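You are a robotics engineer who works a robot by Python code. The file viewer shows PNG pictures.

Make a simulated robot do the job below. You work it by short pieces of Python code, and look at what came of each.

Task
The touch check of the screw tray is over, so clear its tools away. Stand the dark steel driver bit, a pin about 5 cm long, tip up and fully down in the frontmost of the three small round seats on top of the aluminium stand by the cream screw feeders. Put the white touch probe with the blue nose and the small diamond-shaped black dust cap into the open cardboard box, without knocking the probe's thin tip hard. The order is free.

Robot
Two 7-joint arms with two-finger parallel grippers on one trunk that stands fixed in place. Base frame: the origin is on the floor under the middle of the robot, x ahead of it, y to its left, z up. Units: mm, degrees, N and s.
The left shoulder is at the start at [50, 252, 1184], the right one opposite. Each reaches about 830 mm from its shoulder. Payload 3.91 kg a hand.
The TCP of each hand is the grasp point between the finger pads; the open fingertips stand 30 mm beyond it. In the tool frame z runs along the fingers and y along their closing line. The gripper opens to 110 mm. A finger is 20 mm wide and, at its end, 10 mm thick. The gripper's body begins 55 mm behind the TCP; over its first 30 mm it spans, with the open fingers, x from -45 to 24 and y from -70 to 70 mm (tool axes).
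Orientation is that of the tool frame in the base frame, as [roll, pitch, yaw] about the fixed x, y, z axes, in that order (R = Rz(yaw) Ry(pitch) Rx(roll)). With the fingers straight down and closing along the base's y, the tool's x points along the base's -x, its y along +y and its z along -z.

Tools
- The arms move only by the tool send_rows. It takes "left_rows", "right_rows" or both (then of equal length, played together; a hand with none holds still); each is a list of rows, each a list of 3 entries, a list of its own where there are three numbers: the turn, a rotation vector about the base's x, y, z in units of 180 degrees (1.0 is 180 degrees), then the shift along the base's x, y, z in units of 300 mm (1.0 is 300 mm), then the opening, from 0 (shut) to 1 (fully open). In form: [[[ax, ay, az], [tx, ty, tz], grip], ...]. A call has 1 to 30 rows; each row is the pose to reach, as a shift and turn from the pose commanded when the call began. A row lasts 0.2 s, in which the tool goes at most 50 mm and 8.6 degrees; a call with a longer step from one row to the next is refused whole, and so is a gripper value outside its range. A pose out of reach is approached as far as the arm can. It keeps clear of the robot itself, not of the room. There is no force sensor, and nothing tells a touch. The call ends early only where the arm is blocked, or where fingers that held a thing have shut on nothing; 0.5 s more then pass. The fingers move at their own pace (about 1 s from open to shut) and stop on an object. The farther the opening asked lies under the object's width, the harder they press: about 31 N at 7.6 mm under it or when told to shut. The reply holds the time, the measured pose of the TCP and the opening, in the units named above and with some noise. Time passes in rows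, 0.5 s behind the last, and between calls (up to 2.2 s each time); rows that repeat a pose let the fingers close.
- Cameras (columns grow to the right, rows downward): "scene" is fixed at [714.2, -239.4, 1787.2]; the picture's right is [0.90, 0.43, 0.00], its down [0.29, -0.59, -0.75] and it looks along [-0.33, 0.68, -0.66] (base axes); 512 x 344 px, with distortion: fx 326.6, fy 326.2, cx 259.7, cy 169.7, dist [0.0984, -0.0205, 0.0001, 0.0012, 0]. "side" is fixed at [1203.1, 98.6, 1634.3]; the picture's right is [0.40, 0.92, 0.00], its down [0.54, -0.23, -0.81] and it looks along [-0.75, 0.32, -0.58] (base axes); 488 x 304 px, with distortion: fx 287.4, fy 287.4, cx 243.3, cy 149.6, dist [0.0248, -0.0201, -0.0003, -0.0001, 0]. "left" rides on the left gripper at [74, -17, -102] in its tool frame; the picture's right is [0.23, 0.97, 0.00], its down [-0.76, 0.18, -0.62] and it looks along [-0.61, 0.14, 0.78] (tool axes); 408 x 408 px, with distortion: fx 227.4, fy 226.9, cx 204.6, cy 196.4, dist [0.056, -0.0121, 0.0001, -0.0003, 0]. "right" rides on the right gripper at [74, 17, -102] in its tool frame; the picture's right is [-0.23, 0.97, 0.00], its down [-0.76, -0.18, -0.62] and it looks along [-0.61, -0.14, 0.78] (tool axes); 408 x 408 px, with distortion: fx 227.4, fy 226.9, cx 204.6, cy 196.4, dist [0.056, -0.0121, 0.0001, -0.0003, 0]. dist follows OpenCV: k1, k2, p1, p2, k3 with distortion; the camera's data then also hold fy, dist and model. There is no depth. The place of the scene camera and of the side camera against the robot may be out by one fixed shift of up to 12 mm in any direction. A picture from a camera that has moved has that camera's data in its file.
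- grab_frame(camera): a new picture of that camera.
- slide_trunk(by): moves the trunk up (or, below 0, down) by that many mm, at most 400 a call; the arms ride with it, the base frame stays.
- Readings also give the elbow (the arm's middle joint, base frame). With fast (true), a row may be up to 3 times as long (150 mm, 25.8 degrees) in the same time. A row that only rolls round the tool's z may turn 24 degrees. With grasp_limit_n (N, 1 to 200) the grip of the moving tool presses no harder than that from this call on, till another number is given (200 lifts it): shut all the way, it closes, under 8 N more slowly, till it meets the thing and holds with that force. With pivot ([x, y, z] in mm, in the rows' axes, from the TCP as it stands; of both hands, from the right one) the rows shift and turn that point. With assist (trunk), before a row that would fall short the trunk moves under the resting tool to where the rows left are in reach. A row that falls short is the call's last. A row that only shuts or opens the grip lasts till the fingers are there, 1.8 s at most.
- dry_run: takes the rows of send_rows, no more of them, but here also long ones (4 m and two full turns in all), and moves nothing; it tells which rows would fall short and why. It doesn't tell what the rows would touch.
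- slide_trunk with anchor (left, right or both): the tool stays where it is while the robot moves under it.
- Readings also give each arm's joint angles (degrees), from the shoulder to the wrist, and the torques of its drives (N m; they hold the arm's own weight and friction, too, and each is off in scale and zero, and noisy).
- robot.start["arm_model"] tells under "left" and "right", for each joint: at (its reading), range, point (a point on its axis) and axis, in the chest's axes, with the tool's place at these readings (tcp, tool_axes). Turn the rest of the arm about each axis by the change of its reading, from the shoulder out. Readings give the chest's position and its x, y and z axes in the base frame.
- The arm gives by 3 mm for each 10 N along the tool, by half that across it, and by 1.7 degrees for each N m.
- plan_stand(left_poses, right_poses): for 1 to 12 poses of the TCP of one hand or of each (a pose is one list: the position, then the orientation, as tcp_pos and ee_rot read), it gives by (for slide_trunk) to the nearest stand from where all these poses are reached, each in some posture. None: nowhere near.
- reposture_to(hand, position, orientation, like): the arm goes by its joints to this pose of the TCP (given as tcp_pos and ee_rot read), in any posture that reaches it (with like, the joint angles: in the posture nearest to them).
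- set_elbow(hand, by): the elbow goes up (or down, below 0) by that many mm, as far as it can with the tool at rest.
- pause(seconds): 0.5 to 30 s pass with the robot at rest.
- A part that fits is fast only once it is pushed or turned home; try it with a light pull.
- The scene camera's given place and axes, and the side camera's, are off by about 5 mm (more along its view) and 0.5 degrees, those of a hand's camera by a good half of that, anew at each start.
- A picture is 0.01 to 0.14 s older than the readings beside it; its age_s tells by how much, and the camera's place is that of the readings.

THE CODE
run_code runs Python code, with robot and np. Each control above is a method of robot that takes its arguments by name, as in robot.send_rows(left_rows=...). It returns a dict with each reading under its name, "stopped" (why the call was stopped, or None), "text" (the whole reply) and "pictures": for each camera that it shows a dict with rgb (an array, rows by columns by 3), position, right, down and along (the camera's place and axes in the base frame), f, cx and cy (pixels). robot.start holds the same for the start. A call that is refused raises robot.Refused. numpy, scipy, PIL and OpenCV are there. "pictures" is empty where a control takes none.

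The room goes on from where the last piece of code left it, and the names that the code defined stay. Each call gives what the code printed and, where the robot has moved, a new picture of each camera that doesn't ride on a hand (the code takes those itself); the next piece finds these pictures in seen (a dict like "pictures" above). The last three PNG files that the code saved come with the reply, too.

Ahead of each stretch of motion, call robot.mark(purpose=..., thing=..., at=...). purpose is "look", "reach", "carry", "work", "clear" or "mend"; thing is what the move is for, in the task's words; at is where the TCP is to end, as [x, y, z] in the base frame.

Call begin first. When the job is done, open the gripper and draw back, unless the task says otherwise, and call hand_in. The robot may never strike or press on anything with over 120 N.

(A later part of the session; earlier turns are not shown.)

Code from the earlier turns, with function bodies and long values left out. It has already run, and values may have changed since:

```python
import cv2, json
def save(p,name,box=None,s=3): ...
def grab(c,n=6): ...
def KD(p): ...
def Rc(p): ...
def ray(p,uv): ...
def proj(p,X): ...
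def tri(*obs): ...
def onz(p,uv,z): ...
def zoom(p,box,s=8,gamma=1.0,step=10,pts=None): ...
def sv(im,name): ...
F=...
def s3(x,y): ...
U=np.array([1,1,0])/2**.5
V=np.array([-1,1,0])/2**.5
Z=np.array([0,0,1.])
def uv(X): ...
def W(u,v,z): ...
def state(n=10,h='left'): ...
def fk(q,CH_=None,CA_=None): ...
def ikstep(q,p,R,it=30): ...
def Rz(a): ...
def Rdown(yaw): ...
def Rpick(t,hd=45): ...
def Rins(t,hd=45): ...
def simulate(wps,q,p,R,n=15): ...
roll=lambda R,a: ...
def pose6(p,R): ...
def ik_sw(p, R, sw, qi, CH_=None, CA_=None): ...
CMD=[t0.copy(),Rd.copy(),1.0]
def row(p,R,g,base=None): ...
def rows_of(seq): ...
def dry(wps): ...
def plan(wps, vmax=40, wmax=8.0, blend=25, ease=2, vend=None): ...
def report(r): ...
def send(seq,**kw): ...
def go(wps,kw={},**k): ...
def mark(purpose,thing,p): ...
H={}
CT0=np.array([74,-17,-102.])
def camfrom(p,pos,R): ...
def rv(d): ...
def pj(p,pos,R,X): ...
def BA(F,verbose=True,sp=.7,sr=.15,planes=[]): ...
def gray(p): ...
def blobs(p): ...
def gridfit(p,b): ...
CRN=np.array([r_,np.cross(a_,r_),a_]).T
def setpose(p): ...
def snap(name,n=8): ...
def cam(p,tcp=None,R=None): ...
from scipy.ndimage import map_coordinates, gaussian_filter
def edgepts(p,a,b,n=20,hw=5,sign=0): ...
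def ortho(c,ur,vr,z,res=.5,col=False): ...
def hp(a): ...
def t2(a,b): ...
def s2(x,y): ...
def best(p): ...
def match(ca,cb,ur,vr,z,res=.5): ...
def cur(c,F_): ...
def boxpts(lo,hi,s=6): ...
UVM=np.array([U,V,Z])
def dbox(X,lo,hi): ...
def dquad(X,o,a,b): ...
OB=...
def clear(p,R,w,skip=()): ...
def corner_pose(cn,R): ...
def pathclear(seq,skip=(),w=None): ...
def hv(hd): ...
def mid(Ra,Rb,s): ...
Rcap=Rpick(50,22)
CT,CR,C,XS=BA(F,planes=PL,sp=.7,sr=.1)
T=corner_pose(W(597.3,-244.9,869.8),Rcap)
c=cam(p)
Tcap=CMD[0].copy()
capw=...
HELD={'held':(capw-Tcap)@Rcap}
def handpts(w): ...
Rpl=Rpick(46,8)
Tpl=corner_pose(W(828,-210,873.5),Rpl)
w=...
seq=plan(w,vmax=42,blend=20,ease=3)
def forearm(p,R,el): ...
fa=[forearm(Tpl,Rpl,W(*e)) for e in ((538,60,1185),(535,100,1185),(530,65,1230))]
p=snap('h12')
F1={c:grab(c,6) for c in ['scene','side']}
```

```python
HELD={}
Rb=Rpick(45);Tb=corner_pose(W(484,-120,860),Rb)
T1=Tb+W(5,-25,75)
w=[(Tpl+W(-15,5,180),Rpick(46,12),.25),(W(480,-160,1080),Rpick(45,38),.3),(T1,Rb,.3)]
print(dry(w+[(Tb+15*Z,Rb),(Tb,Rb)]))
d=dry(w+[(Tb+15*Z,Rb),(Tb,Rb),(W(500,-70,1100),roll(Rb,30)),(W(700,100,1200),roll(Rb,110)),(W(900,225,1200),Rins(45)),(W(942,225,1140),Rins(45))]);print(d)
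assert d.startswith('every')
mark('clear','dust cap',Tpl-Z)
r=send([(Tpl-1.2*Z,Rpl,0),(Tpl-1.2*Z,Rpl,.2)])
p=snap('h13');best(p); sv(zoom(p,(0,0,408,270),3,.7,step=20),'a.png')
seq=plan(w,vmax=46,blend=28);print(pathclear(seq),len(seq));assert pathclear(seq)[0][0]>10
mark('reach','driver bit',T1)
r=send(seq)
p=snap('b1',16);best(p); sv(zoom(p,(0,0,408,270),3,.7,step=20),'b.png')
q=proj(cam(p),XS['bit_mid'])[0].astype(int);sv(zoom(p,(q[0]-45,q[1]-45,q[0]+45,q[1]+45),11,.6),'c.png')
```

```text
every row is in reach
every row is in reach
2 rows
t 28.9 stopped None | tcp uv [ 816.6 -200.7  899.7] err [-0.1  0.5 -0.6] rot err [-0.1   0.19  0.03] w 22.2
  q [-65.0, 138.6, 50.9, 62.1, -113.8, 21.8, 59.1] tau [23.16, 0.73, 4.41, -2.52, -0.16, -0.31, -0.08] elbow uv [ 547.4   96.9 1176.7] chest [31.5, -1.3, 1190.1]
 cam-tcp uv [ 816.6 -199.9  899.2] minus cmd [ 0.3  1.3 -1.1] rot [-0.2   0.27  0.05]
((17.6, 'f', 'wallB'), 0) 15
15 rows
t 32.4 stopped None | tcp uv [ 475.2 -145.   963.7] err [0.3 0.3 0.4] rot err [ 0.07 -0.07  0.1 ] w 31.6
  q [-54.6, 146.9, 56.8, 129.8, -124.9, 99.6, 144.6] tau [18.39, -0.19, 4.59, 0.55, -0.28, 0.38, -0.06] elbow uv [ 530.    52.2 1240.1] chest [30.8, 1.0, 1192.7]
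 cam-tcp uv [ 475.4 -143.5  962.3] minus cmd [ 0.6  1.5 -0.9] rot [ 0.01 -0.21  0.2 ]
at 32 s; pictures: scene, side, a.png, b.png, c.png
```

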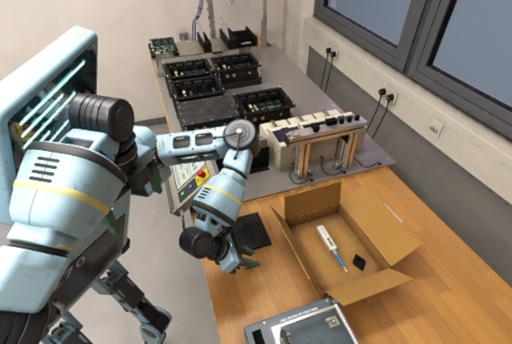

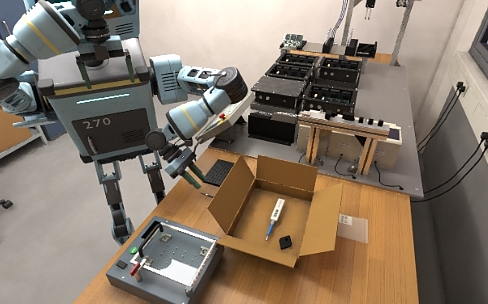

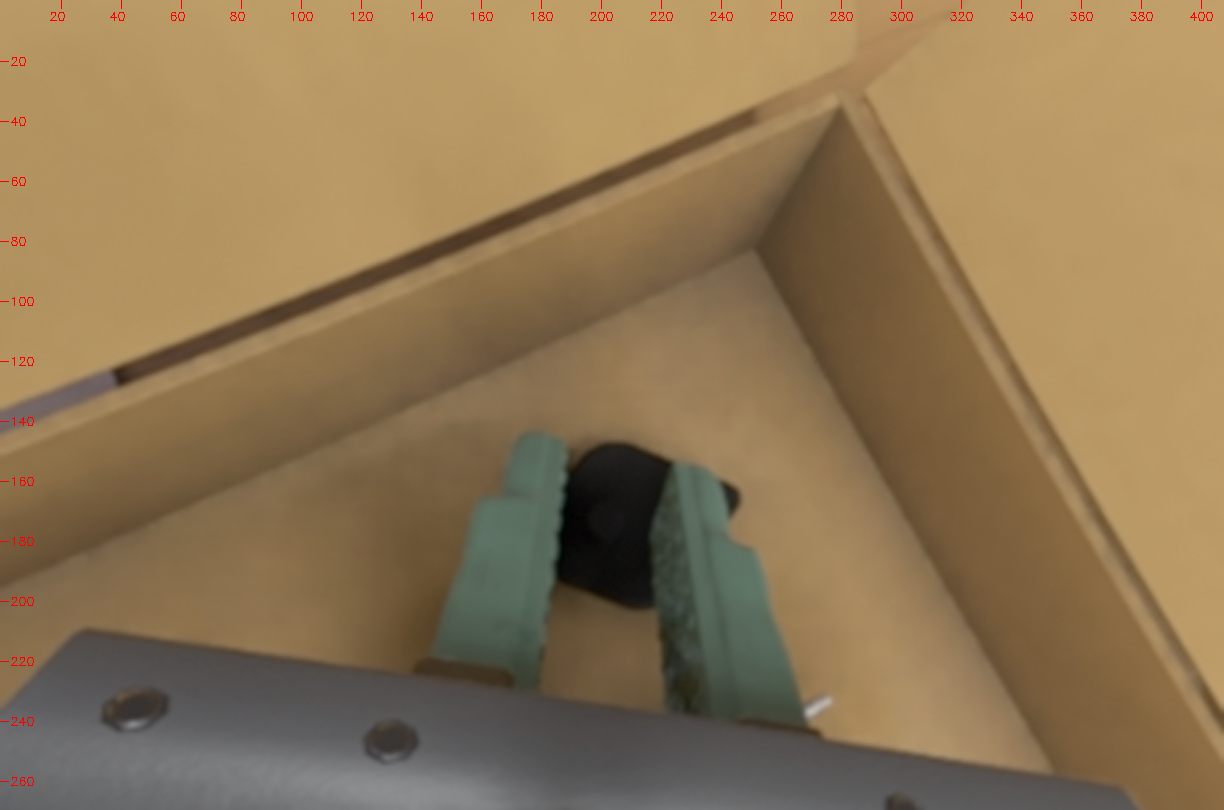

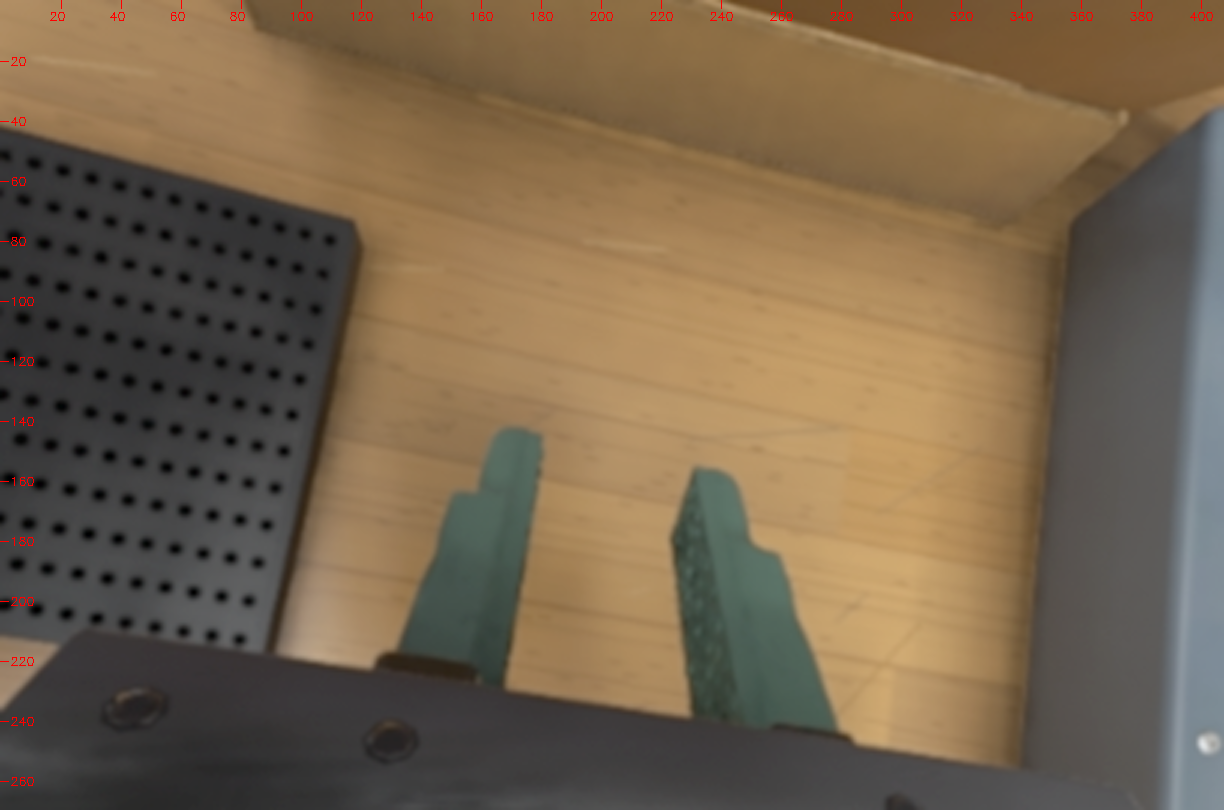

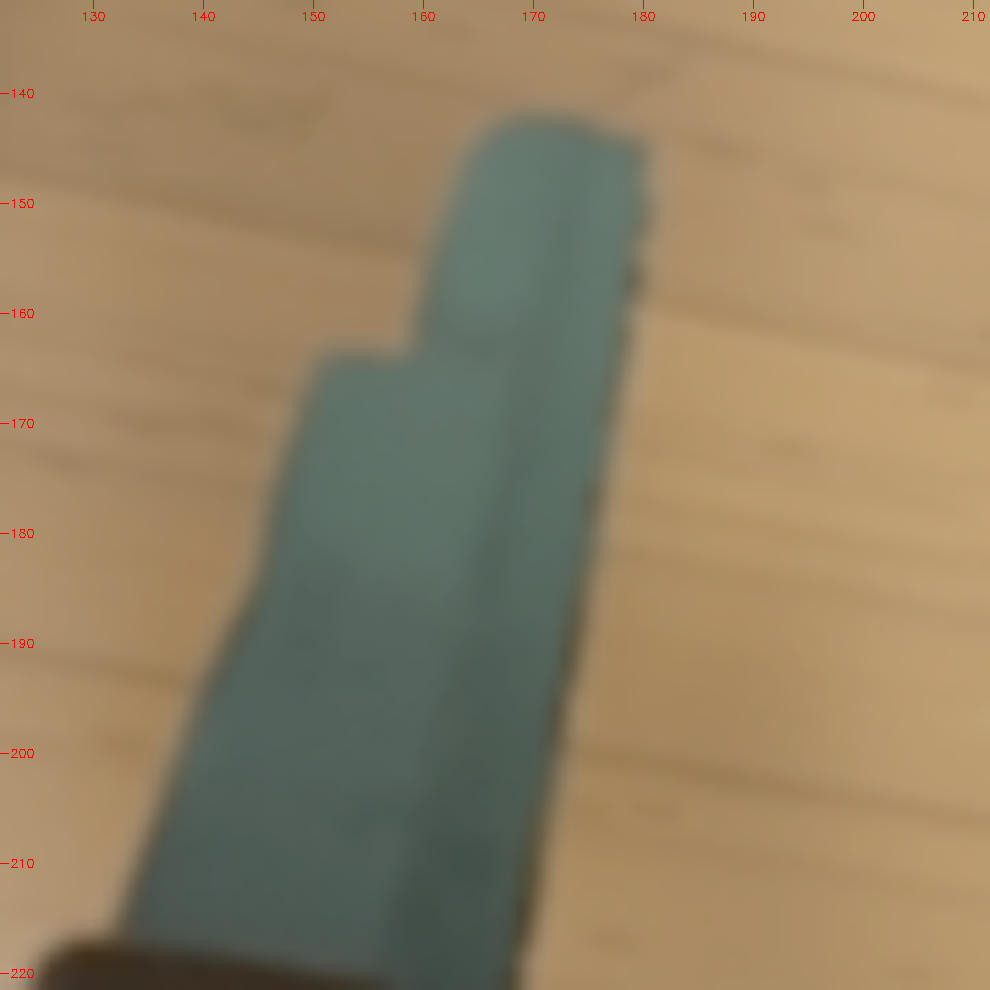

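```python
T2=Tb+W(-1,-0.5,13)
mark('reach','driver bit',T2)
r=go([(T2,Rb,.22)],vmax=30)
p=snap('b2',24);best(p); sv(zoom(p,(0,0,408,270),3,.7,step=20),'b.png')
q=proj(cam(p),XS['bit_mid'])[0].astype(int);sv(zoom(p,(q[0]-45,q[1]-45,q[0]+45,q[1]+50),11,.6),'c.png')
```

```text
5 rows
t 33.8 stopped None | tcp uv [ 468.8 -120.2  901.4] err [-0.2  0.2  0.1] rot err [ 0.07 -0.07  0.1 ] w 25.7
  q [-62.2, 147.0, 51.3, 130.0, -134.2, 99.0, 150.4] tau [17.25, 0.28, 4.46, 1.21, -0.26, 0.54, -0.06] elbow uv [ 536.4   50.2 1198.7] chest [32.3, 0.8, 1191.7]
 cam-tcp uv [ 468.5 -120.2  901.9] minus cmd [-0.3  0.3  0.6] rot [ 0.03 -0.13  0.09]
at 34 s; pictures: scene, side, b.png, c.png
```

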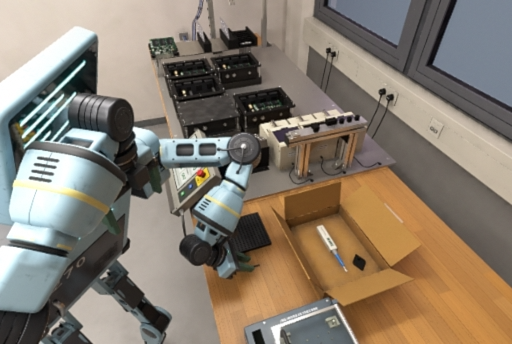

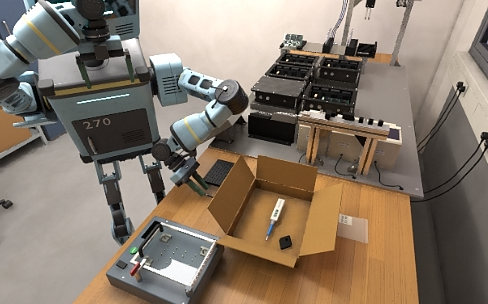

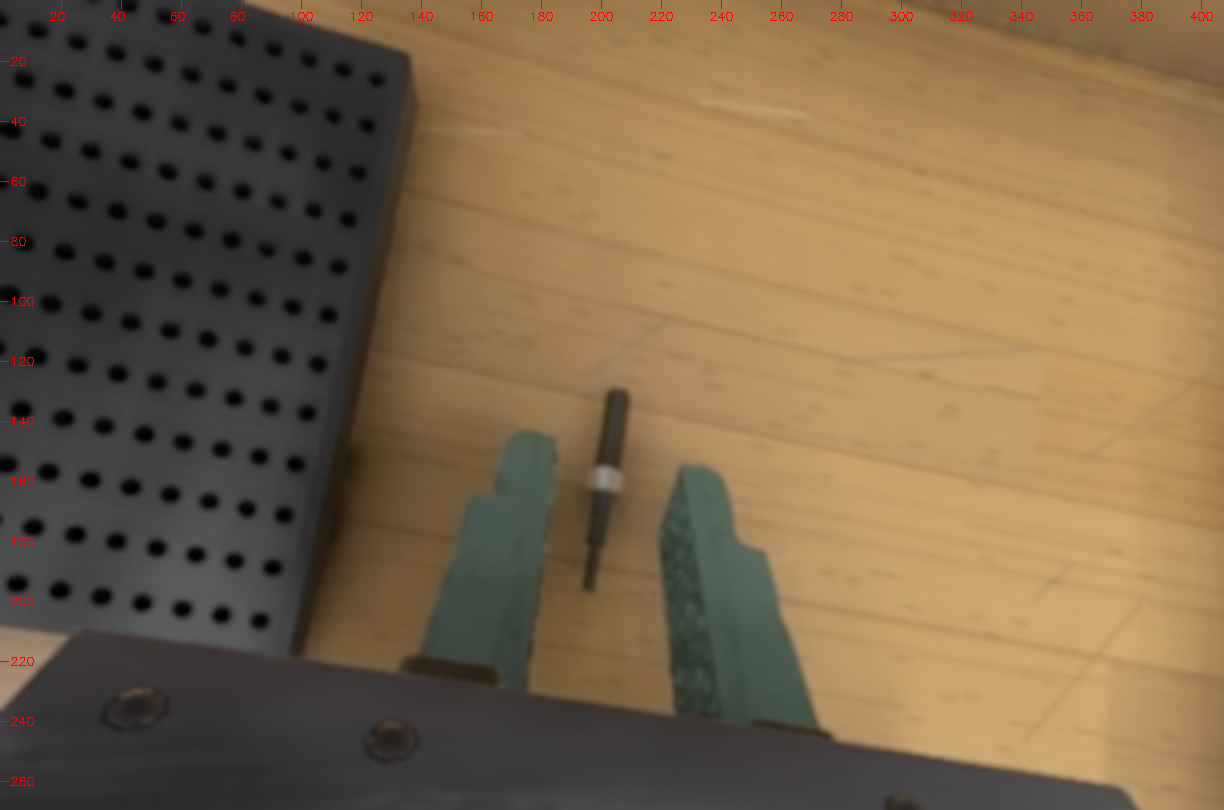

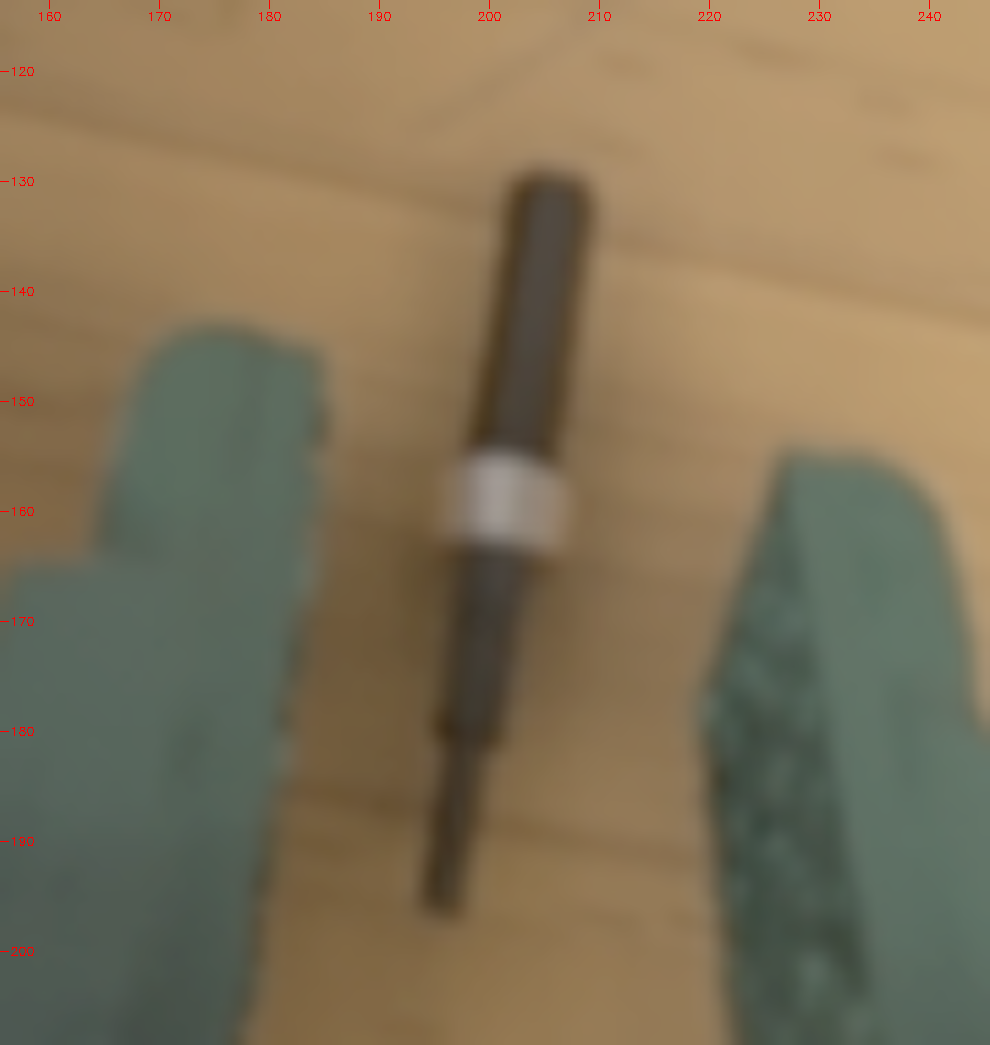

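```python
cb={k:(C[k] if k in C else cam(H[k])) for k in ('h1','h2','h3','b1','b2','h8','h9','h10','h11')}
G_={}
for k in ('h1','h2','h3','b1','b2'):
    b=blobs(H[k]);w=np.array([uv(onz(cb[k],x,870)) for x in b])
    i=(w[:,0]-450.3)/11.6;j=(w[:,1]+49.7)/7.47
    di=np.median(i-i.round());dj=np.median(j-j.round());print(k,len(b),round(di*11.6,2),round(dj*7.47,2))
    for x,a,c_ in zip(b,i-di,j-dj):
        if abs(a-round(a))*11.6<1.0 and abs(c_-round(c_))*7.47<1.0 and 0<=round(a)<12 and 0<=round(c_)<19 and x[0]>8 and x[1]>7:
            if k[0]=='h' and round(a) in (4,5,6,7): continue
            G_.setdefault((round(a),round(c_)),{})[k]=tuple(x)
for k in [k for k in F if k[:2] in ('_t','_x')]: del F[k]
sel=[g for g,v in G_.items() if len(v)>=3 and g[0] in (0,2,5,9,11) and g[1] in (0,1,4,7,10,15,18)]
for g in sel: F['_t%d_%d'%g]=G_[g]
print(len(sel))
ims=[ortho(cb[k],(420,650),(-300,-60),860,.5,False) for k in ('h8','h9','h10','h11','b1','b2')]
ims=[np.clip(128+12*(gaussian_filter(a,.7)-gaussian_filter(a,10)),0,255).astype(np.uint8) for a in ims]
sv(np.vstack([np.hstack(ims[:3]),np.hstack(ims[3:])]),'a.png')
```

```text
h1 166 -0.8 -1.64
h2 125 -0.8 -1.5
h3 139 -1.1 -1.29
b1 129 0.6 -2.36
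b2 104 0.1 -2.92
16
at 34 s; pictures: a.png
```

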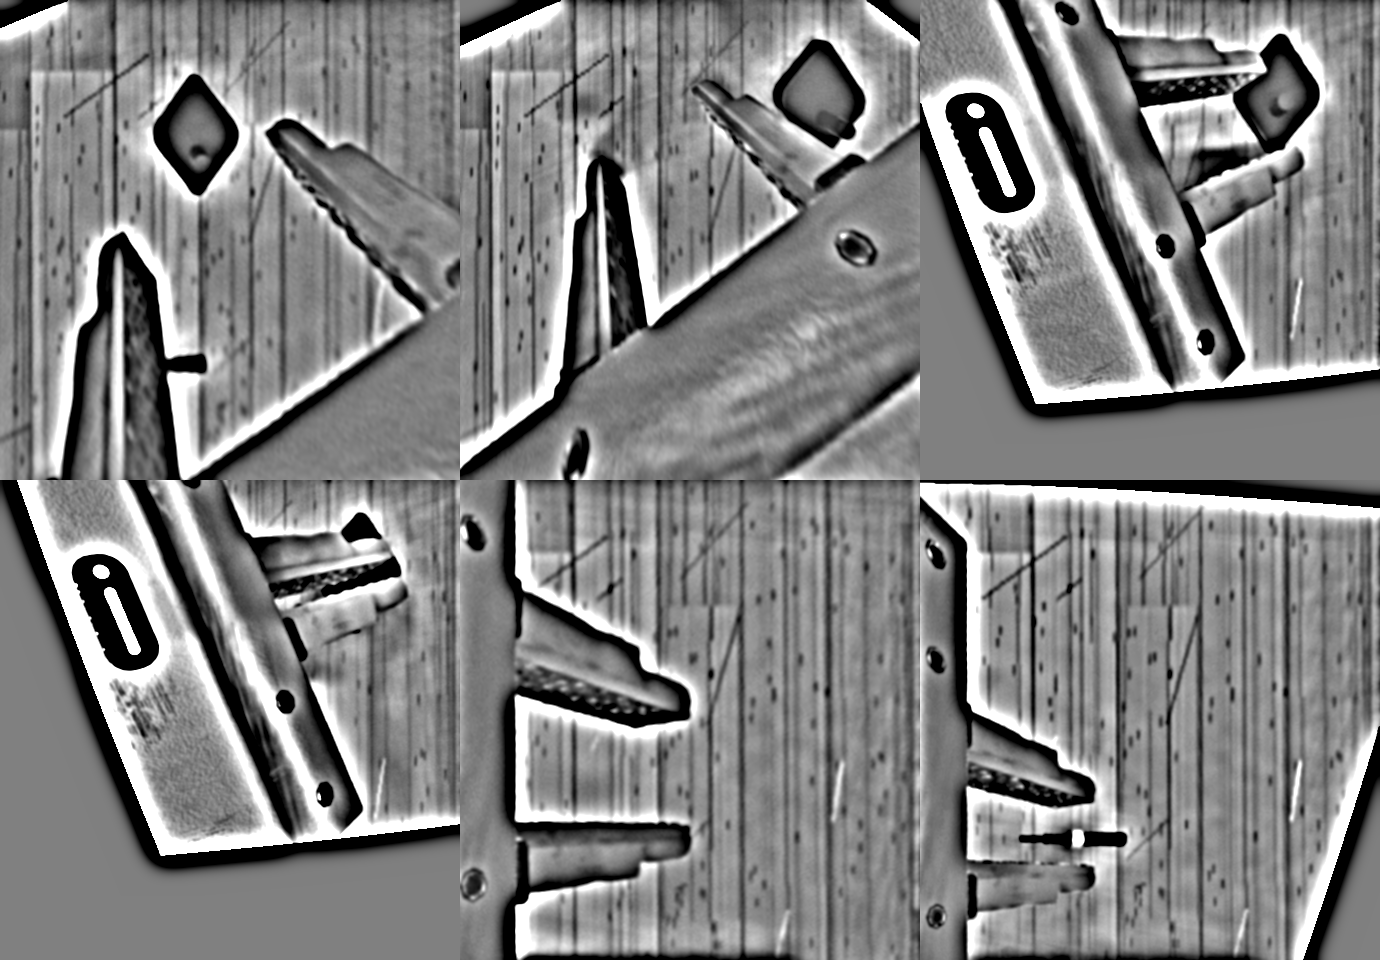

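```python
def hp2(a):
    a=gaussian_filter(a,1.2)-gaussian_filter(a,6); a=a-.75*gaussian_filter(a,(14,0)); return a.astype(np.float32)
def woodok(c,ur,vr):
    q=proj(c,[W(a,b,860) for a in ur for b in vr])
    if q.min()<2 or q.max()>405: return False
    o=ortho(c,ur,vr,860,1,True);return ((o[...,0]>1.12*o[...,1])&(o[...,0]>70)).all()
def match2(ca,cb_,u,v,h=12,res=.5,z=860):
    m_=9;ur=(u-h-m_,u+h+m_);vr=(v-h-m_,v+h+m_)
    if not(woodok(ca,(u-h-3,u+h+3),(v-h-3,v+h+3)) and woodok(cb_,(u-h-4,u+h+4),(v-h-4,v+h+4))): return None
    a=hp2(ortho(ca,ur,vr,z,res))[18:-18,18:-18];b=hp2(ortho(cb_,ur,vr,z,res))[8:-8,8:-8]
    m=cv2.matchTemplate(b,a,cv2.TM_CCOEFF_NORMED);j,i=np.unravel_index(m.argmax(),m.shape)
    if not(0<i<m.shape[1]-1 and 0<j<m.shape[0]-1) or m.max()<.62: return None
    di=(m[j,i-1]-m[j,i+1])/(2*(m[j,i-1]-2*m[j,i]+m[j,i+1]));dj=(m[j-1,i]-m[j+1,i])/(2*(m[j-1,i]-2*m[j,i]+m[j+1,i]))
    d=((i+di)*res-5,(j+dj)*res-5)
    return tuple(proj(cb_,W(u+d[0],v+d[1],z))[0]),np.round(d,1),round(float(m.max()),2)
for k in [k for k in F if k[:2]=='_w']: del F[k]
cands=[('b2',u,v) for u,v in [(470,-256),(490,-255),(545,-265),(555,-215),(552,-195),(570,-180),(606,-146),(622,-150),(592,-215),(620,-195),(585,-88),(550,-95),(548,-135),(500,-215),(475,-215),(600,-240),(530,-200)]]+[('h9',440,-250),('h9',440,-190),('h9',440,-160),('h9',420,-240),('h1',619,30)]
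for ref,u,v in cands:
    o={ref:tuple(proj(cb[ref],W(u,v,860))[0])};info=[]
    for k in cb:
        if k==ref: continue
        m=match2(cb[ref],cb[k],u,v)
        if m: o[k]=m[0];info.append((k,m[1].tolist(),m[2]))
    print(u,v,info)
    if len(o)>1: F['_w%d_%d'%(u,v)]=o
F['screw']['b1']=(402.3,247.3);F['screw2']['h11']=(321,35.3)
F['tr2']['b1']=(117,73);F['tr2']['b2']=(136,18)
F['bit_tip']['b2']=(195.5,196.8);F['bit_mid']['b2']=(201.3,159);F['bit_end']['b2']=(205.7,130.2)
PL=[['tr1','tr2','tr3','tr4']+[k for k in F if k.startswith('_t')],['cap1','cap2','ctip'],['scr1','scr2']+[k for k in F if k[:2] in('_w','_x')]]
CT,CR,C,XS=BA(F,planes=PL,sp=.6,sr=.08)
```

```text
470 -256 [('h8', [1.1, -0.9], 0.97), ('h9', [1.1, -1.1], 0.91)]
490 -255 [('b1', [0.4, -0.1], 0.98), ('h9', [0.9, -1.1], 0.85)]
545 -265 [('b1', [0.5, -0.1], 0.89)]
555 -215 [('b1', [0.5, 0.3], 0.95)]
552 -195 [('b1', [0.6, 0.2], 0.96), ('h8', [1.2, -0.6], 0.9), ('h9', [0.6, -1.2], 0.94)]
570 -180 [('b1', [0.7, 0.1], 0.88)]
606 -146 [('b1', [0.9, -0.1], 0.93), ('h10', [0.4, -1.3], 0.92)]
622 -150 []
592 -215 [('b1', [0.8, -0.0], 0.91)]
620 -195 [('b1', [0.9, 0.6], 0.66)]
585 -88 [('b1', [0.9, 0.2], 0.84)]
550 -95 [('b1', [0.7, 0.3], 0.89)]
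548 -135 [('h8', [1.3, -0.9], 0.84)]
500 -215 []
475 -215 [('h8', [1.1, -0.8], 0.89)]
600 -240 [('b1', [0.6, 0.1], 0.85)]
530 -200 [('h9', [0.9, -1.6], 0.88)]
440 -250 [('h8', [-0.3, 0.2], 0.93)]
440 -190 [('h8', [-0.3, 0.8], 0.91)]
440 -160 [('h8', [-0.2, 0.8], 0.92)]
420 -240 [('h8', [-0.4, 0.2], 0.96)]
619 30 []
handeye [ 0.41  0.67 -0.75 -0.12  0.26  0.24] shift [  1.  -10.4   0.6] cost 86.4
fing [[0.5, -0.3], [0.6, 0.2], [0.2, -0.8], [-0.9, 0.6], [1.5, -0.3], [-0.6, -0.6], [-1.1, 0.7], [1.5, -0.2], [0.3, 0.1], [-1.0, 1.7]]
  scene [ 0.22 -2.12  1.83 -0.1   0.01  0.08]
  side [ 0.11 -0.67 -1.6  -0.17 -0.15  0.11]
  right [ 4.7   1.66 -9.37 -0.01 -0.15 -0.01]
  h1 [ 0.19  0.    0.01 -0.   -0.03  0.02]
  left [-0.31  0.22 -0.    0.04  0.06 -0.04]
  h2 [ 0.44  0.18  0.07 -0.    0.    0.02]
  h3 [ 0.88  0.13 -0.16  0.01 -0.01  0.01]
  h8 [-0.4  -0.42  0.33 -0.01  0.02 -0.  ]
  h9 [ 0.52 -0.57  0.22  0.    0.01 -0.01]
  h10 [-0.47  0.1   0.31  0.03 -0.   -0.03]
  h11 [-0.3   0.47 -0.52 -0.    0.01  0.01]
  b1 [-0.25 -0.4   0.05 -0.01  0.    0.04]
  b2 [-0.44  0.15 -0.01 -0.    0.02  0.03]
bit_tip [ 468.9 -120.1  864.6] [0.4 0.4 1.4] {'scene': 0.2, 'side': 0.0, 'left': 0.3, 'right': 0.3, 'b2': 0.2}
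bit_mid [ 497.  -119.7  865.3] [0.5 0.4 1.5] {'scene': 0.5, 'side': 0.5, 'left': 0.1, 'right': 0.4, 'b2': 0.2}
bit_end [ 521.2 -119.8  861. ] [0.4 0.4 0.9] {'scene': 0.2, 'left': 0.4, 'right': 0.5, 'h8': 0.6, 'b2': 0.1}
ptip [513.  -85.5 885. ] [0.7 0.7 1.5] {'scene': 0.7, 'side': 0.3, 'left': 0.3, 'right': 0.3}
pblue [513.1 -64.9 885.6] [0.7 0.8 1.5] {'scene': 0.3, 'side': 0.2, 'left': 0.4, 'right': 0.4}
pgrey [513.9 -21.  885.9] [0.5 0.5 1.4] {'scene': 0.9, 'side': 0.6, 'left': 0.4, 'right': 1.1, 'h1': 0.7}
tr1 [441.9 -57.9 869.7] [0.3 0.3 0.6] {'scene': 0.4, 'side': 0.7, 'left': 0.2, 'right': 0.1, 'h1': 0.4, 'h2': 0.2}
tr2 [586.2 -57.3 869.7] [0.4 0.4 0.6] {'scene': 0.5, 'left': 0.1, 'right': 0.4, 'b1': 0.7, 'b2': 0.2}
tr3 [586.2  88.2 869.7] [0.5 0.6 0.6] {'scene': 0.2, 'left': 0.4, 'h1': 0.5, 'h2': 0.1}
tr4 [441.3  88.  869.7] [0.6 0.6 0.6] {'scene': 0.3, 'side': 0.2, 'left': 0.4, 'h1': 0.1}
cap1 [ 517.3 -206.1  864.7] [0.5 0.5 0.8] {'scene': 0.5, 'side': 0.5, 'left': 0.6, 'right': 0.7, 'h8': 0.6}
cap2 [ 515.5 -263.8  864.7] [0.5 0.5 0.8] {'scene': 0.5, 'side': 0.7, 'left': 0.6, 'right': 0.4, 'h8': 0.5}
caph [ 516.5 -226.8  867.5] [0.8 0.7 1.4] {'scene': 0.2, 'side': 0.3, 'left': 0.4, 'right': 0.1}
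disp [513.8  24.6 893.3] [0.5 0.5 1.1] {'h1': 1.3, 'left': 0.1, 'right': 0.5, 'scene': 0.2, 'h2': 0.5}
scr1 [623.7  13.1 858.8] [0.4 0.5 0.6] {'h1': 0.5, 'h2': 0.3}
scr2 [616.9  47.  858.8] [0.4 0.6 0.6] {'h1': 0.5, 'h2': 0.3}
ptop [ 596.7 -244.   877.4] [0.5 0.5 0.8] {'h9': 0.1, 'h10': 0.1}
pbase [ 596.9 -244.1  865.9] [0.5 0.5 0.9] {'h9': 0.1, 'h10': 0.1}
ctip [ 598.8 -280.   864.7] [0.6 0.5 0.8] {'h9': 0.2, 'h10': 0.2}
screw2 [ 648.3 -318.9  921.4] [1.3 0.5 1. ] {'scene': 0.4, 'right': 0.3, 'h10': 0.3, 'h11': 0.1}
screw [ 464.6 -319.5  921.2] [0.8 0.7 0.9] {'scene': 0.1, 'side': 0.1, 'right': 0.2, 'b1': 0.0}
at 34 s; pictures: none, as the robot has not moved
```

```python
ims=[]
for k in ('b2','h8','right','left','scene','side'):
    c=C[k];o=ortho(c,(460,530),(-132,-108),863,.1,True);ims.append(o);g=o[...,0];vv=np.arange(-132,-108,.1)
    out=[]
    for u in ([504,506,508,510,512,514,516,518] if k=='h8' else [472,475,478,483,486,489,504,507,510,513,516]):
        pr=g[:,int((u-460)*10)-5:int((u-460)*10)+5].mean(1);i=pr[60:180].argmin()+60
        hw=45 if k in('b2','h8') else 75
        l=(pr[i]+pr[i-hw])/2;r_=(pr[i]+pr[i+hw])/2
        a=i-hw+np.where(pr[i-hw:i]<l)[0][0];b=i+np.where(pr[i:i+hw]<r_)[0][-1]
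        out.append((u,(vv[a]+vv[b])/2,vv[b]-vv[a]))
    out=np.array(out);co=np.polyfit(out[:,0]-497,out[:,1],1);cp=uv(c['position']);kk=(-120-cp[1])/(cp[2]-863)
    print(k,'slope deg',round(np.degrees(co[0]),2),'v@497',round(co[1],2),'v@511',round(co[1]+14*co[0],2),'k',round(kk,2),out[:,2].round(1))
sv((255*(np.clip(np.vstack([np.hstack(ims[i:i+2]) for i in (0,2,4)]),0,255)/255)**.7).astype(np.uint8),'a.png')
for px in [(205.7,128.8),(202,154.5),(200.8,163.3),(198,181.6),(195.5,197)]: print(uv(onz(C['b2'],px,864)))
print(uv(C['b2']['tcp']-CMD[0]))
```

```text
b2 slope deg 1.04 v@497 -119.64 v@511 -119.38 k -0.1 [2.9 3.1 3.1 4.7 4.6 4.6 5.4 5.5 5.5 5.3 5.4]
h8 slope deg -3.79 v@497 -120.23 v@511 -121.15 k 0.93 [5.8 5.9 5.8 5.9 5.9 5.8 5.8 5.7]
right slope deg 0.15 v@497 -120.18 v@511 -120.14 k -0.01 [3.9 4.  4.2 4.9 4.9 4.9 6.4 5.9 5.8 5.8 5.8]
left slope deg 2.03 v@497 -120.13 v@511 -119.63 k -0.36 [6.  5.9 6.3 6.4 6.4 6.5 7.3 6.9 7.  6.9 7. ]
scene slope deg -3.33 v@497 -120.23 v@511 -121.05 k 0.61 [6.3 5.3 5.1 6.7 6.8 6.3 6.7 7.2 7.3 7.  6.9]
side slope deg -3.19 v@497 -120.46 v@511 -121.24 k 0.87 [6.7 6.6 6.6 6.5 6.4 5.7 7.8 7.5 7.1 7.1 7.2]
[ 520.9 -119.3  864. ]
[ 500.9 -119.6  864. ]
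[ 494.2 -119.9  864. ]
[ 480.3 -120.1  864. ]
[ 468.8 -120.1  864. ]
[0.3 0.8 0. ]
at 34 s; pictures: a.png
```

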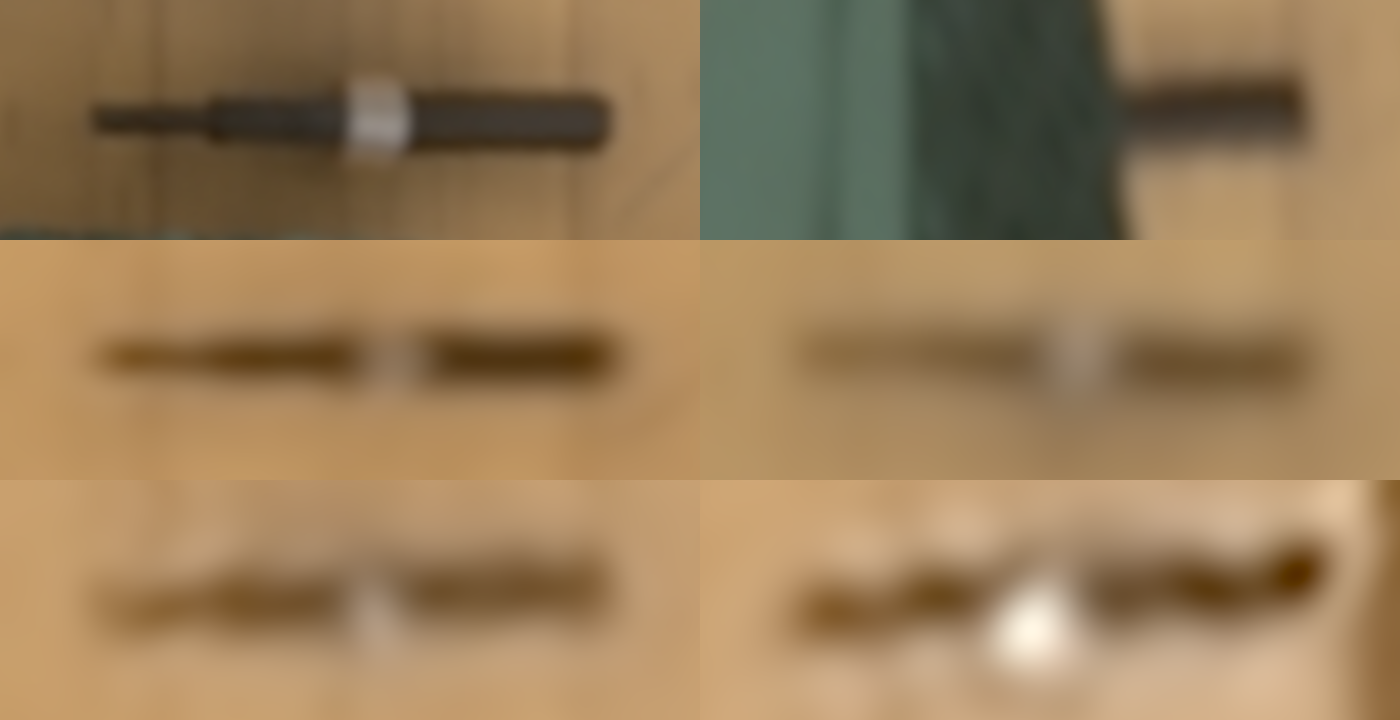

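```python
Tg=corner_pose(W(485.2,-120.6,859.8),Rb)
mark('reach','driver bit',Tg)
r=send([((CMD[0]+2*Tg)/3,Rb,.17),(Tg,Rb,.14)])
p=snap('b3',24);best(p);c=cam(p)
ax=lambda u: W(u,-119.9+(u-497)*.005,862.6-(u-497)*np.tan(np.radians(4.5)))
i1=zoom(p,(160,105,250,210),8,.6,pts=proj(c,[ax(u) for u in (468.8,480.3,497.4,520.3)]))
cb['b3']=c
def addview(k):
    b=blobs(H[k])
    n=0
    for nm in F:
        if nm.startswith('_t'):
            q=proj(cb[k],XS[nm])[0];d=np.linalg.norm(b-q,axis=1)
            if d.min()<3.5 and q.min()>8: F[nm][k]=tuple(b[d.argmin()]);n+=1
    for ref,u,v in cands:
        nm='_w%d_%d'%(u,v)
        if nm in F:
            m=match2(cb[ref],cb[k],u,v)
            if m: F[nm][k]=m[0];n+=1
    print('added',n)
addview('b3')
CT,CR,C,XS=BA(F,False,planes=PL,sp=.6,sr=.08)
print('corner',uv(C['b3']['tcp']+C['b3']['R']@np.array([-10,0,30])),'table',XS['scr1'][2],'tcp-cmd',uv(C['b3']['tcp']-CMD[0]))
sv(i1,'a.png')
```

```text
2 rows
t 34.7 stopped None | tcp uv [ 471.9 -119.4  888. ] err [-0.3  1.5 -0.1] rot err [-0.02  0.12  0.07] w 15.1
  q [-64.4, 146.7, 51.6, 128.4, -135.9, 98.5, 149.7] tau [16.52, 0.08, 3.83, 1.5, -0.16, 0.11, -0.01] elbow uv [ 536.1   51.1 1185. ] chest [31.9, 0.6, 1191.4]
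 cam-tcp uv [ 470.7 -120.1  888.5] minus cmd [-0.4  0.5  0.4] rot [-0.09  0.13  0.27]
added 19
corner [ 485.4 -120.   860.2] table 858.7069667130635 tcp-cmd [0.2 0.6 0.5]
at 35 s; pictures: scene, side, a.png
```

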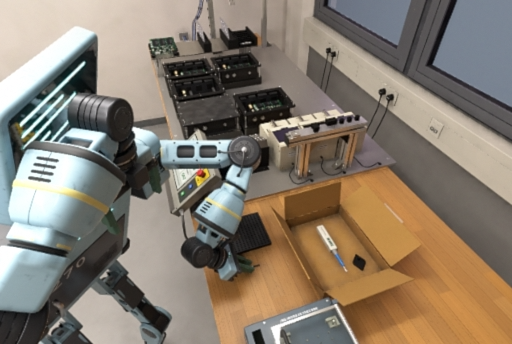

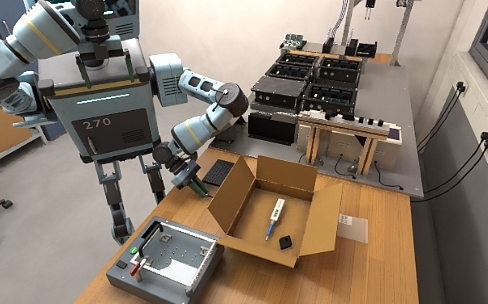

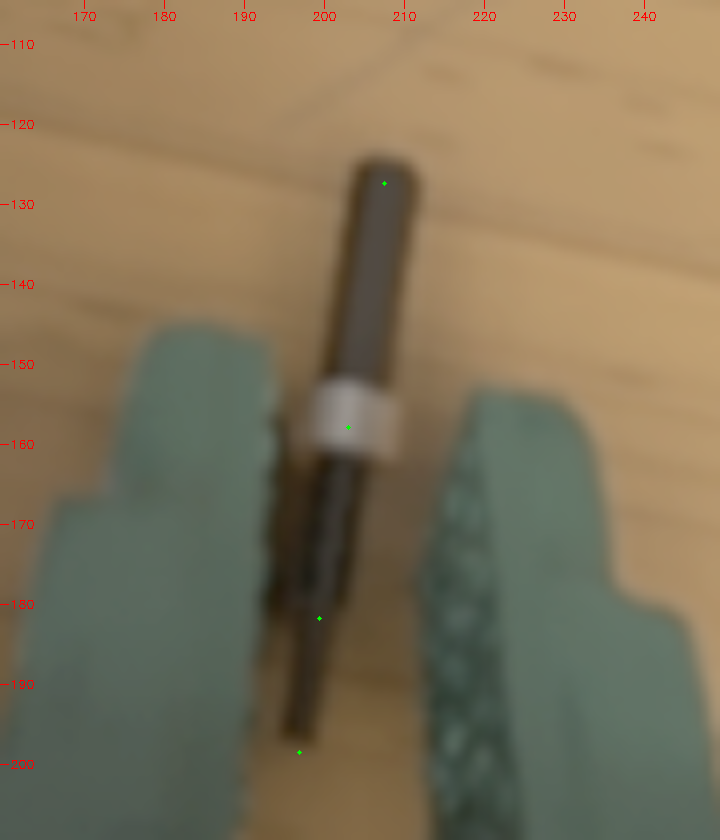

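```python
mark('reach','driver bit',Tg)
r=send([(Tg,Rb,0)],grasp_limit_n=22)
p=snap('b4',24);best(p);cb['b4']=cam(p);addview('b4')
CT,CR,C,XS=BA(F,False,planes=PL,sp=.6,sr=.08)
print('corner',uv(C['b4']['tcp']+C['b4']['R']@np.array([-10,0,30])),'table',XS['scr1'][2],'tcp-cmd',uv(C['b4']['tcp']-CMD[0]))
sv(np.hstack([zoom(H[k],(160,105,250,210),8,.6,pts=proj(C[k],[ax(u) for u in (468.8,480.3,497.4,520.3)])) for k in ('b3','b4')]),'a.png')
```

```text
1 rows
t 35.4 stopped None | tcp uv [ 471.4 -119.5  887.9] err [-0.6  1.  -0.2] rot err [ 0.14 -0.14  0.3 ] w 3.8
  q [-64.5, 146.9, 51.5, 128.5, -136.1, 98.9, 150.1] tau [15.56, 0.47, 3.75, 1.07, -0.29, 0.1, 0.0] elbow uv [ 535.1   51.3 1184.5] chest [32.2, 0.7, 1191.3]
 cam-tcp uv [ 470.6 -119.6  888.3] minus cmd [-0.5  1.   0.2] rot [ 0.07 -0.26  0.3 ]
added 20
corner [ 485.1 -120.1  860.1] table 858.633449568785 tcp-cmd [-0.2  0.5  0.2]
at 35 s; pictures: scene, side, a.png
```

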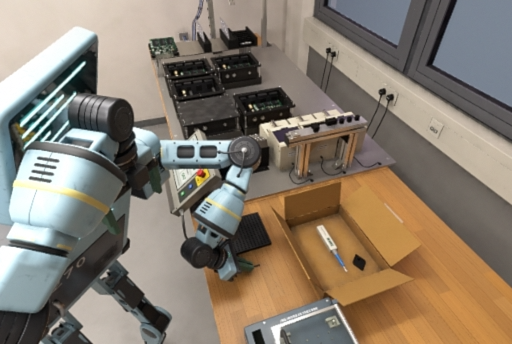

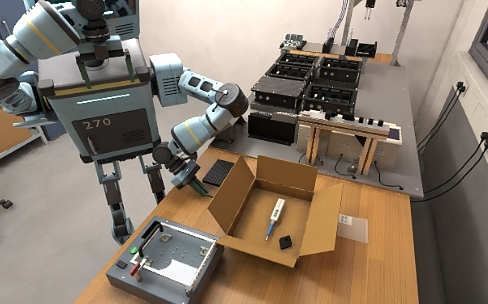

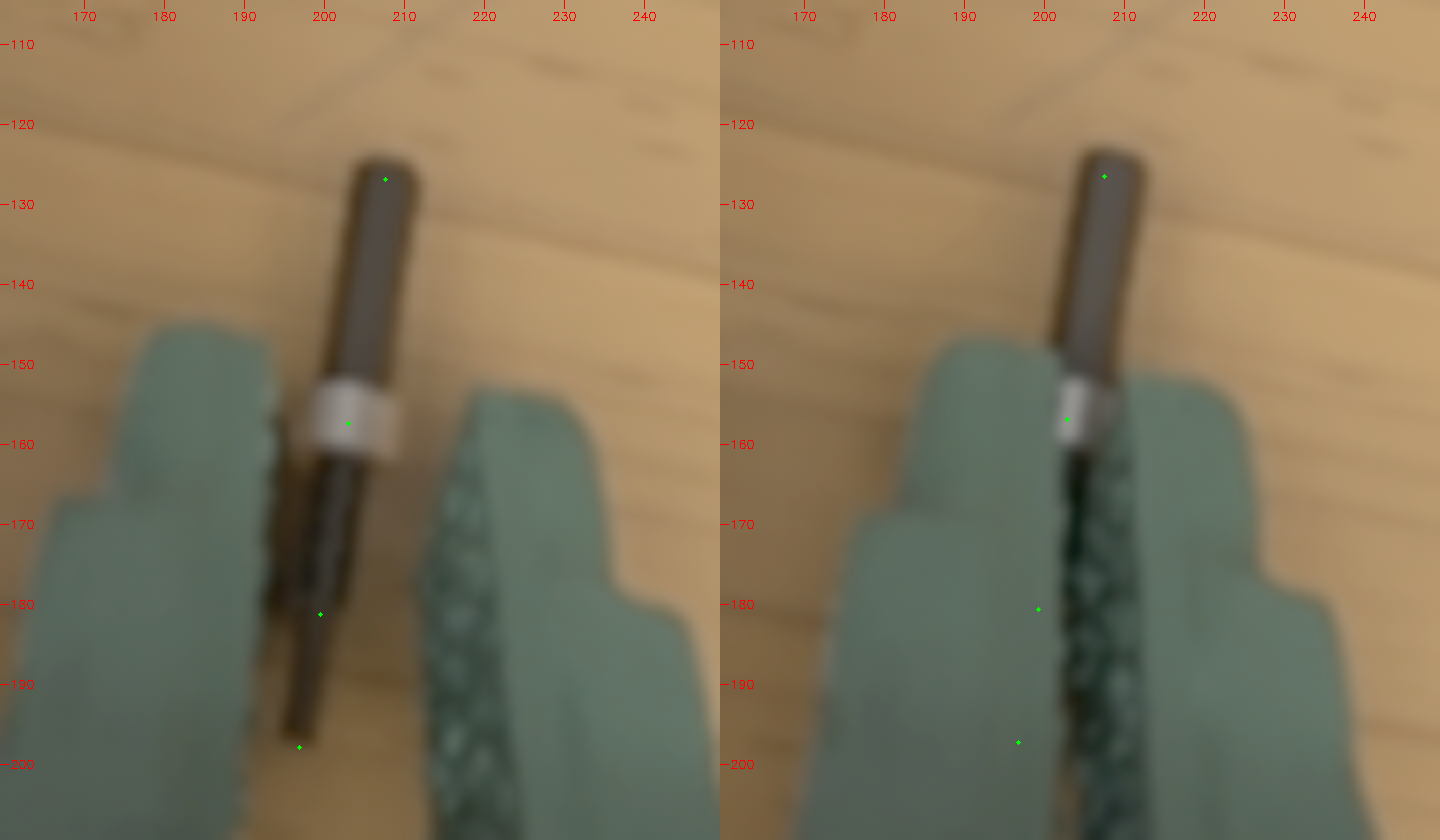

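```python
SE=[]
for a,b in [((341.4,118.6),(361.2,117.5)),((349.1,117.1),(370.8,119.2)),((356.9,115.7),(380.7,120.8))]:
    X,e=tri((C['scene'],a),(C['side'],b));SE.append(X);print(uv(X),e)
for a,b in [((341,120.4),(360.6,119.4)),((348.7,118.9),(370.2,121.2)),((356.4,117.3),(380,122.8))]:
    X,e=tri((C['scene'],a),(C['side'],b));print('mid',uv(X),e)
b4=C['b4']
def totool(c,X): return c['R'].T@(X-c['tcp'])
PE=totool(b4,ax(520.9)-0.65*V);PC=totool(b4,ax(497.6)-0.65*V);PD=(PE-PC)/np.linalg.norm(PE-PC);print(PE,PC,PD,np.degrees(np.arctan2(PD[2],PD[0])))
def pinpose(E,R_): return E-R_@PE
for hd in (45,52,60):
  Ri=Rins(49.5,hd)
  for dz in (35,15):
    w=[(Tg+W(5,5,60),Rb),(W(510,-70,1100),roll(Rb,30)),(W(700,100,1200),roll(Rb,110)),(pinpose(SE[0]+W(-60,-40,45),Ri),Ri),(pinpose(SE[0]+dz*Z,Ri),Ri),(pinpose(SE[0]-22*Z,Ri),Ri)]
    print(hd,dz,dry(w)[:200],np.linalg.norm(w[4][0]-190*Ri[:,2]-np.array([50,252,1184])).round())
print(robot.plan_stand(left_poses=[pose6(*w[4]),pose6(*w[5])]))
```

```text
[ 970.7  223.3 1112. ] [0.1, 0.1]
[1003.5  223.1 1111.7] [0.1, 0.1]
[1036.1  221.8 1112.2] [0.6, 0.6]
mid [ 970.4  223.2 1104.1] [0.0, 0.0]
mid [1003.5  223.2 1103.5] [0.0, 0.0]
mid [1036.2  222.6 1104.1] [0.1, 0.1]
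[15.67946763  0.45397681 54.91723083] [ 0.55336646  0.48351065 37.09964397] [ 0.64717962 -0.00126362  0.7623365 ] 49.6706679802426
45 35 every row is in reach 636.0
45 15 every row is in reach 631.0
52 35 every row is in reach 635.0
52 15 every row is in reach 630.0
60 35 every row is in reach 637.0
60 15 every row is in reach 632.0
{'stopped': None, 'text': 'by: None', 'by': None, 'pictures': {}}
at 35 s; pictures: scene, side
```

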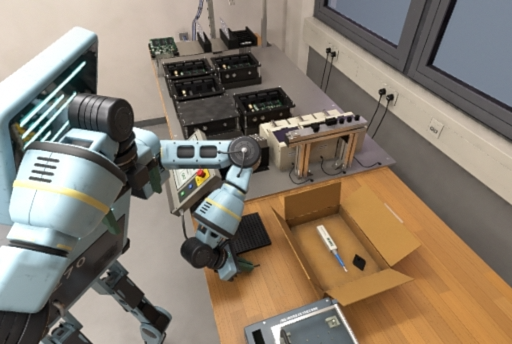

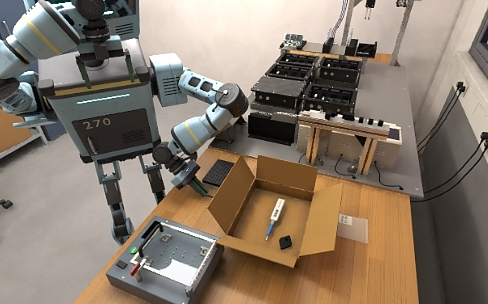

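```python
T=Tg+W(8,12,75)
mark('carry','driver bit',T)
r=go([(Tg+W(0,0,25),Rb,0),(T,Rb,0)],vmax=30,blend=10)
p=snap('b5',24);best(p)
sv(np.hstack([zoom(H[k],(160,105,250,210),8,.6,pts=pj(H[k],CT,CR,np.array([PE,PC]))) for k in ('b4','b5')]),'a.png')
```

```text
5 rows
t 36.8 stopped None | tcp uv [ 478.6 -108.3  962.3] err [-0.5 -0.1 -0.8] rot err [-0.11  0.31  0.24] w 4.0
  q [-53.8, 141.0, 55.0, 135.8, -127.6, 100.5, 144.7] tau [16.58, 0.78, 4.02, 0.46, -0.35, 0.54, -0.01] elbow uv [ 538.    87.8 1235.4] chest [32.5, 0.8, 1191.3]
 cam-tcp uv [ 479.1 -107.8  962.8] minus cmd [ 0.   0.8 -0.3] rot [-0.13  0.21  0.29]
at 37 s; pictures: scene, side, a.png
```

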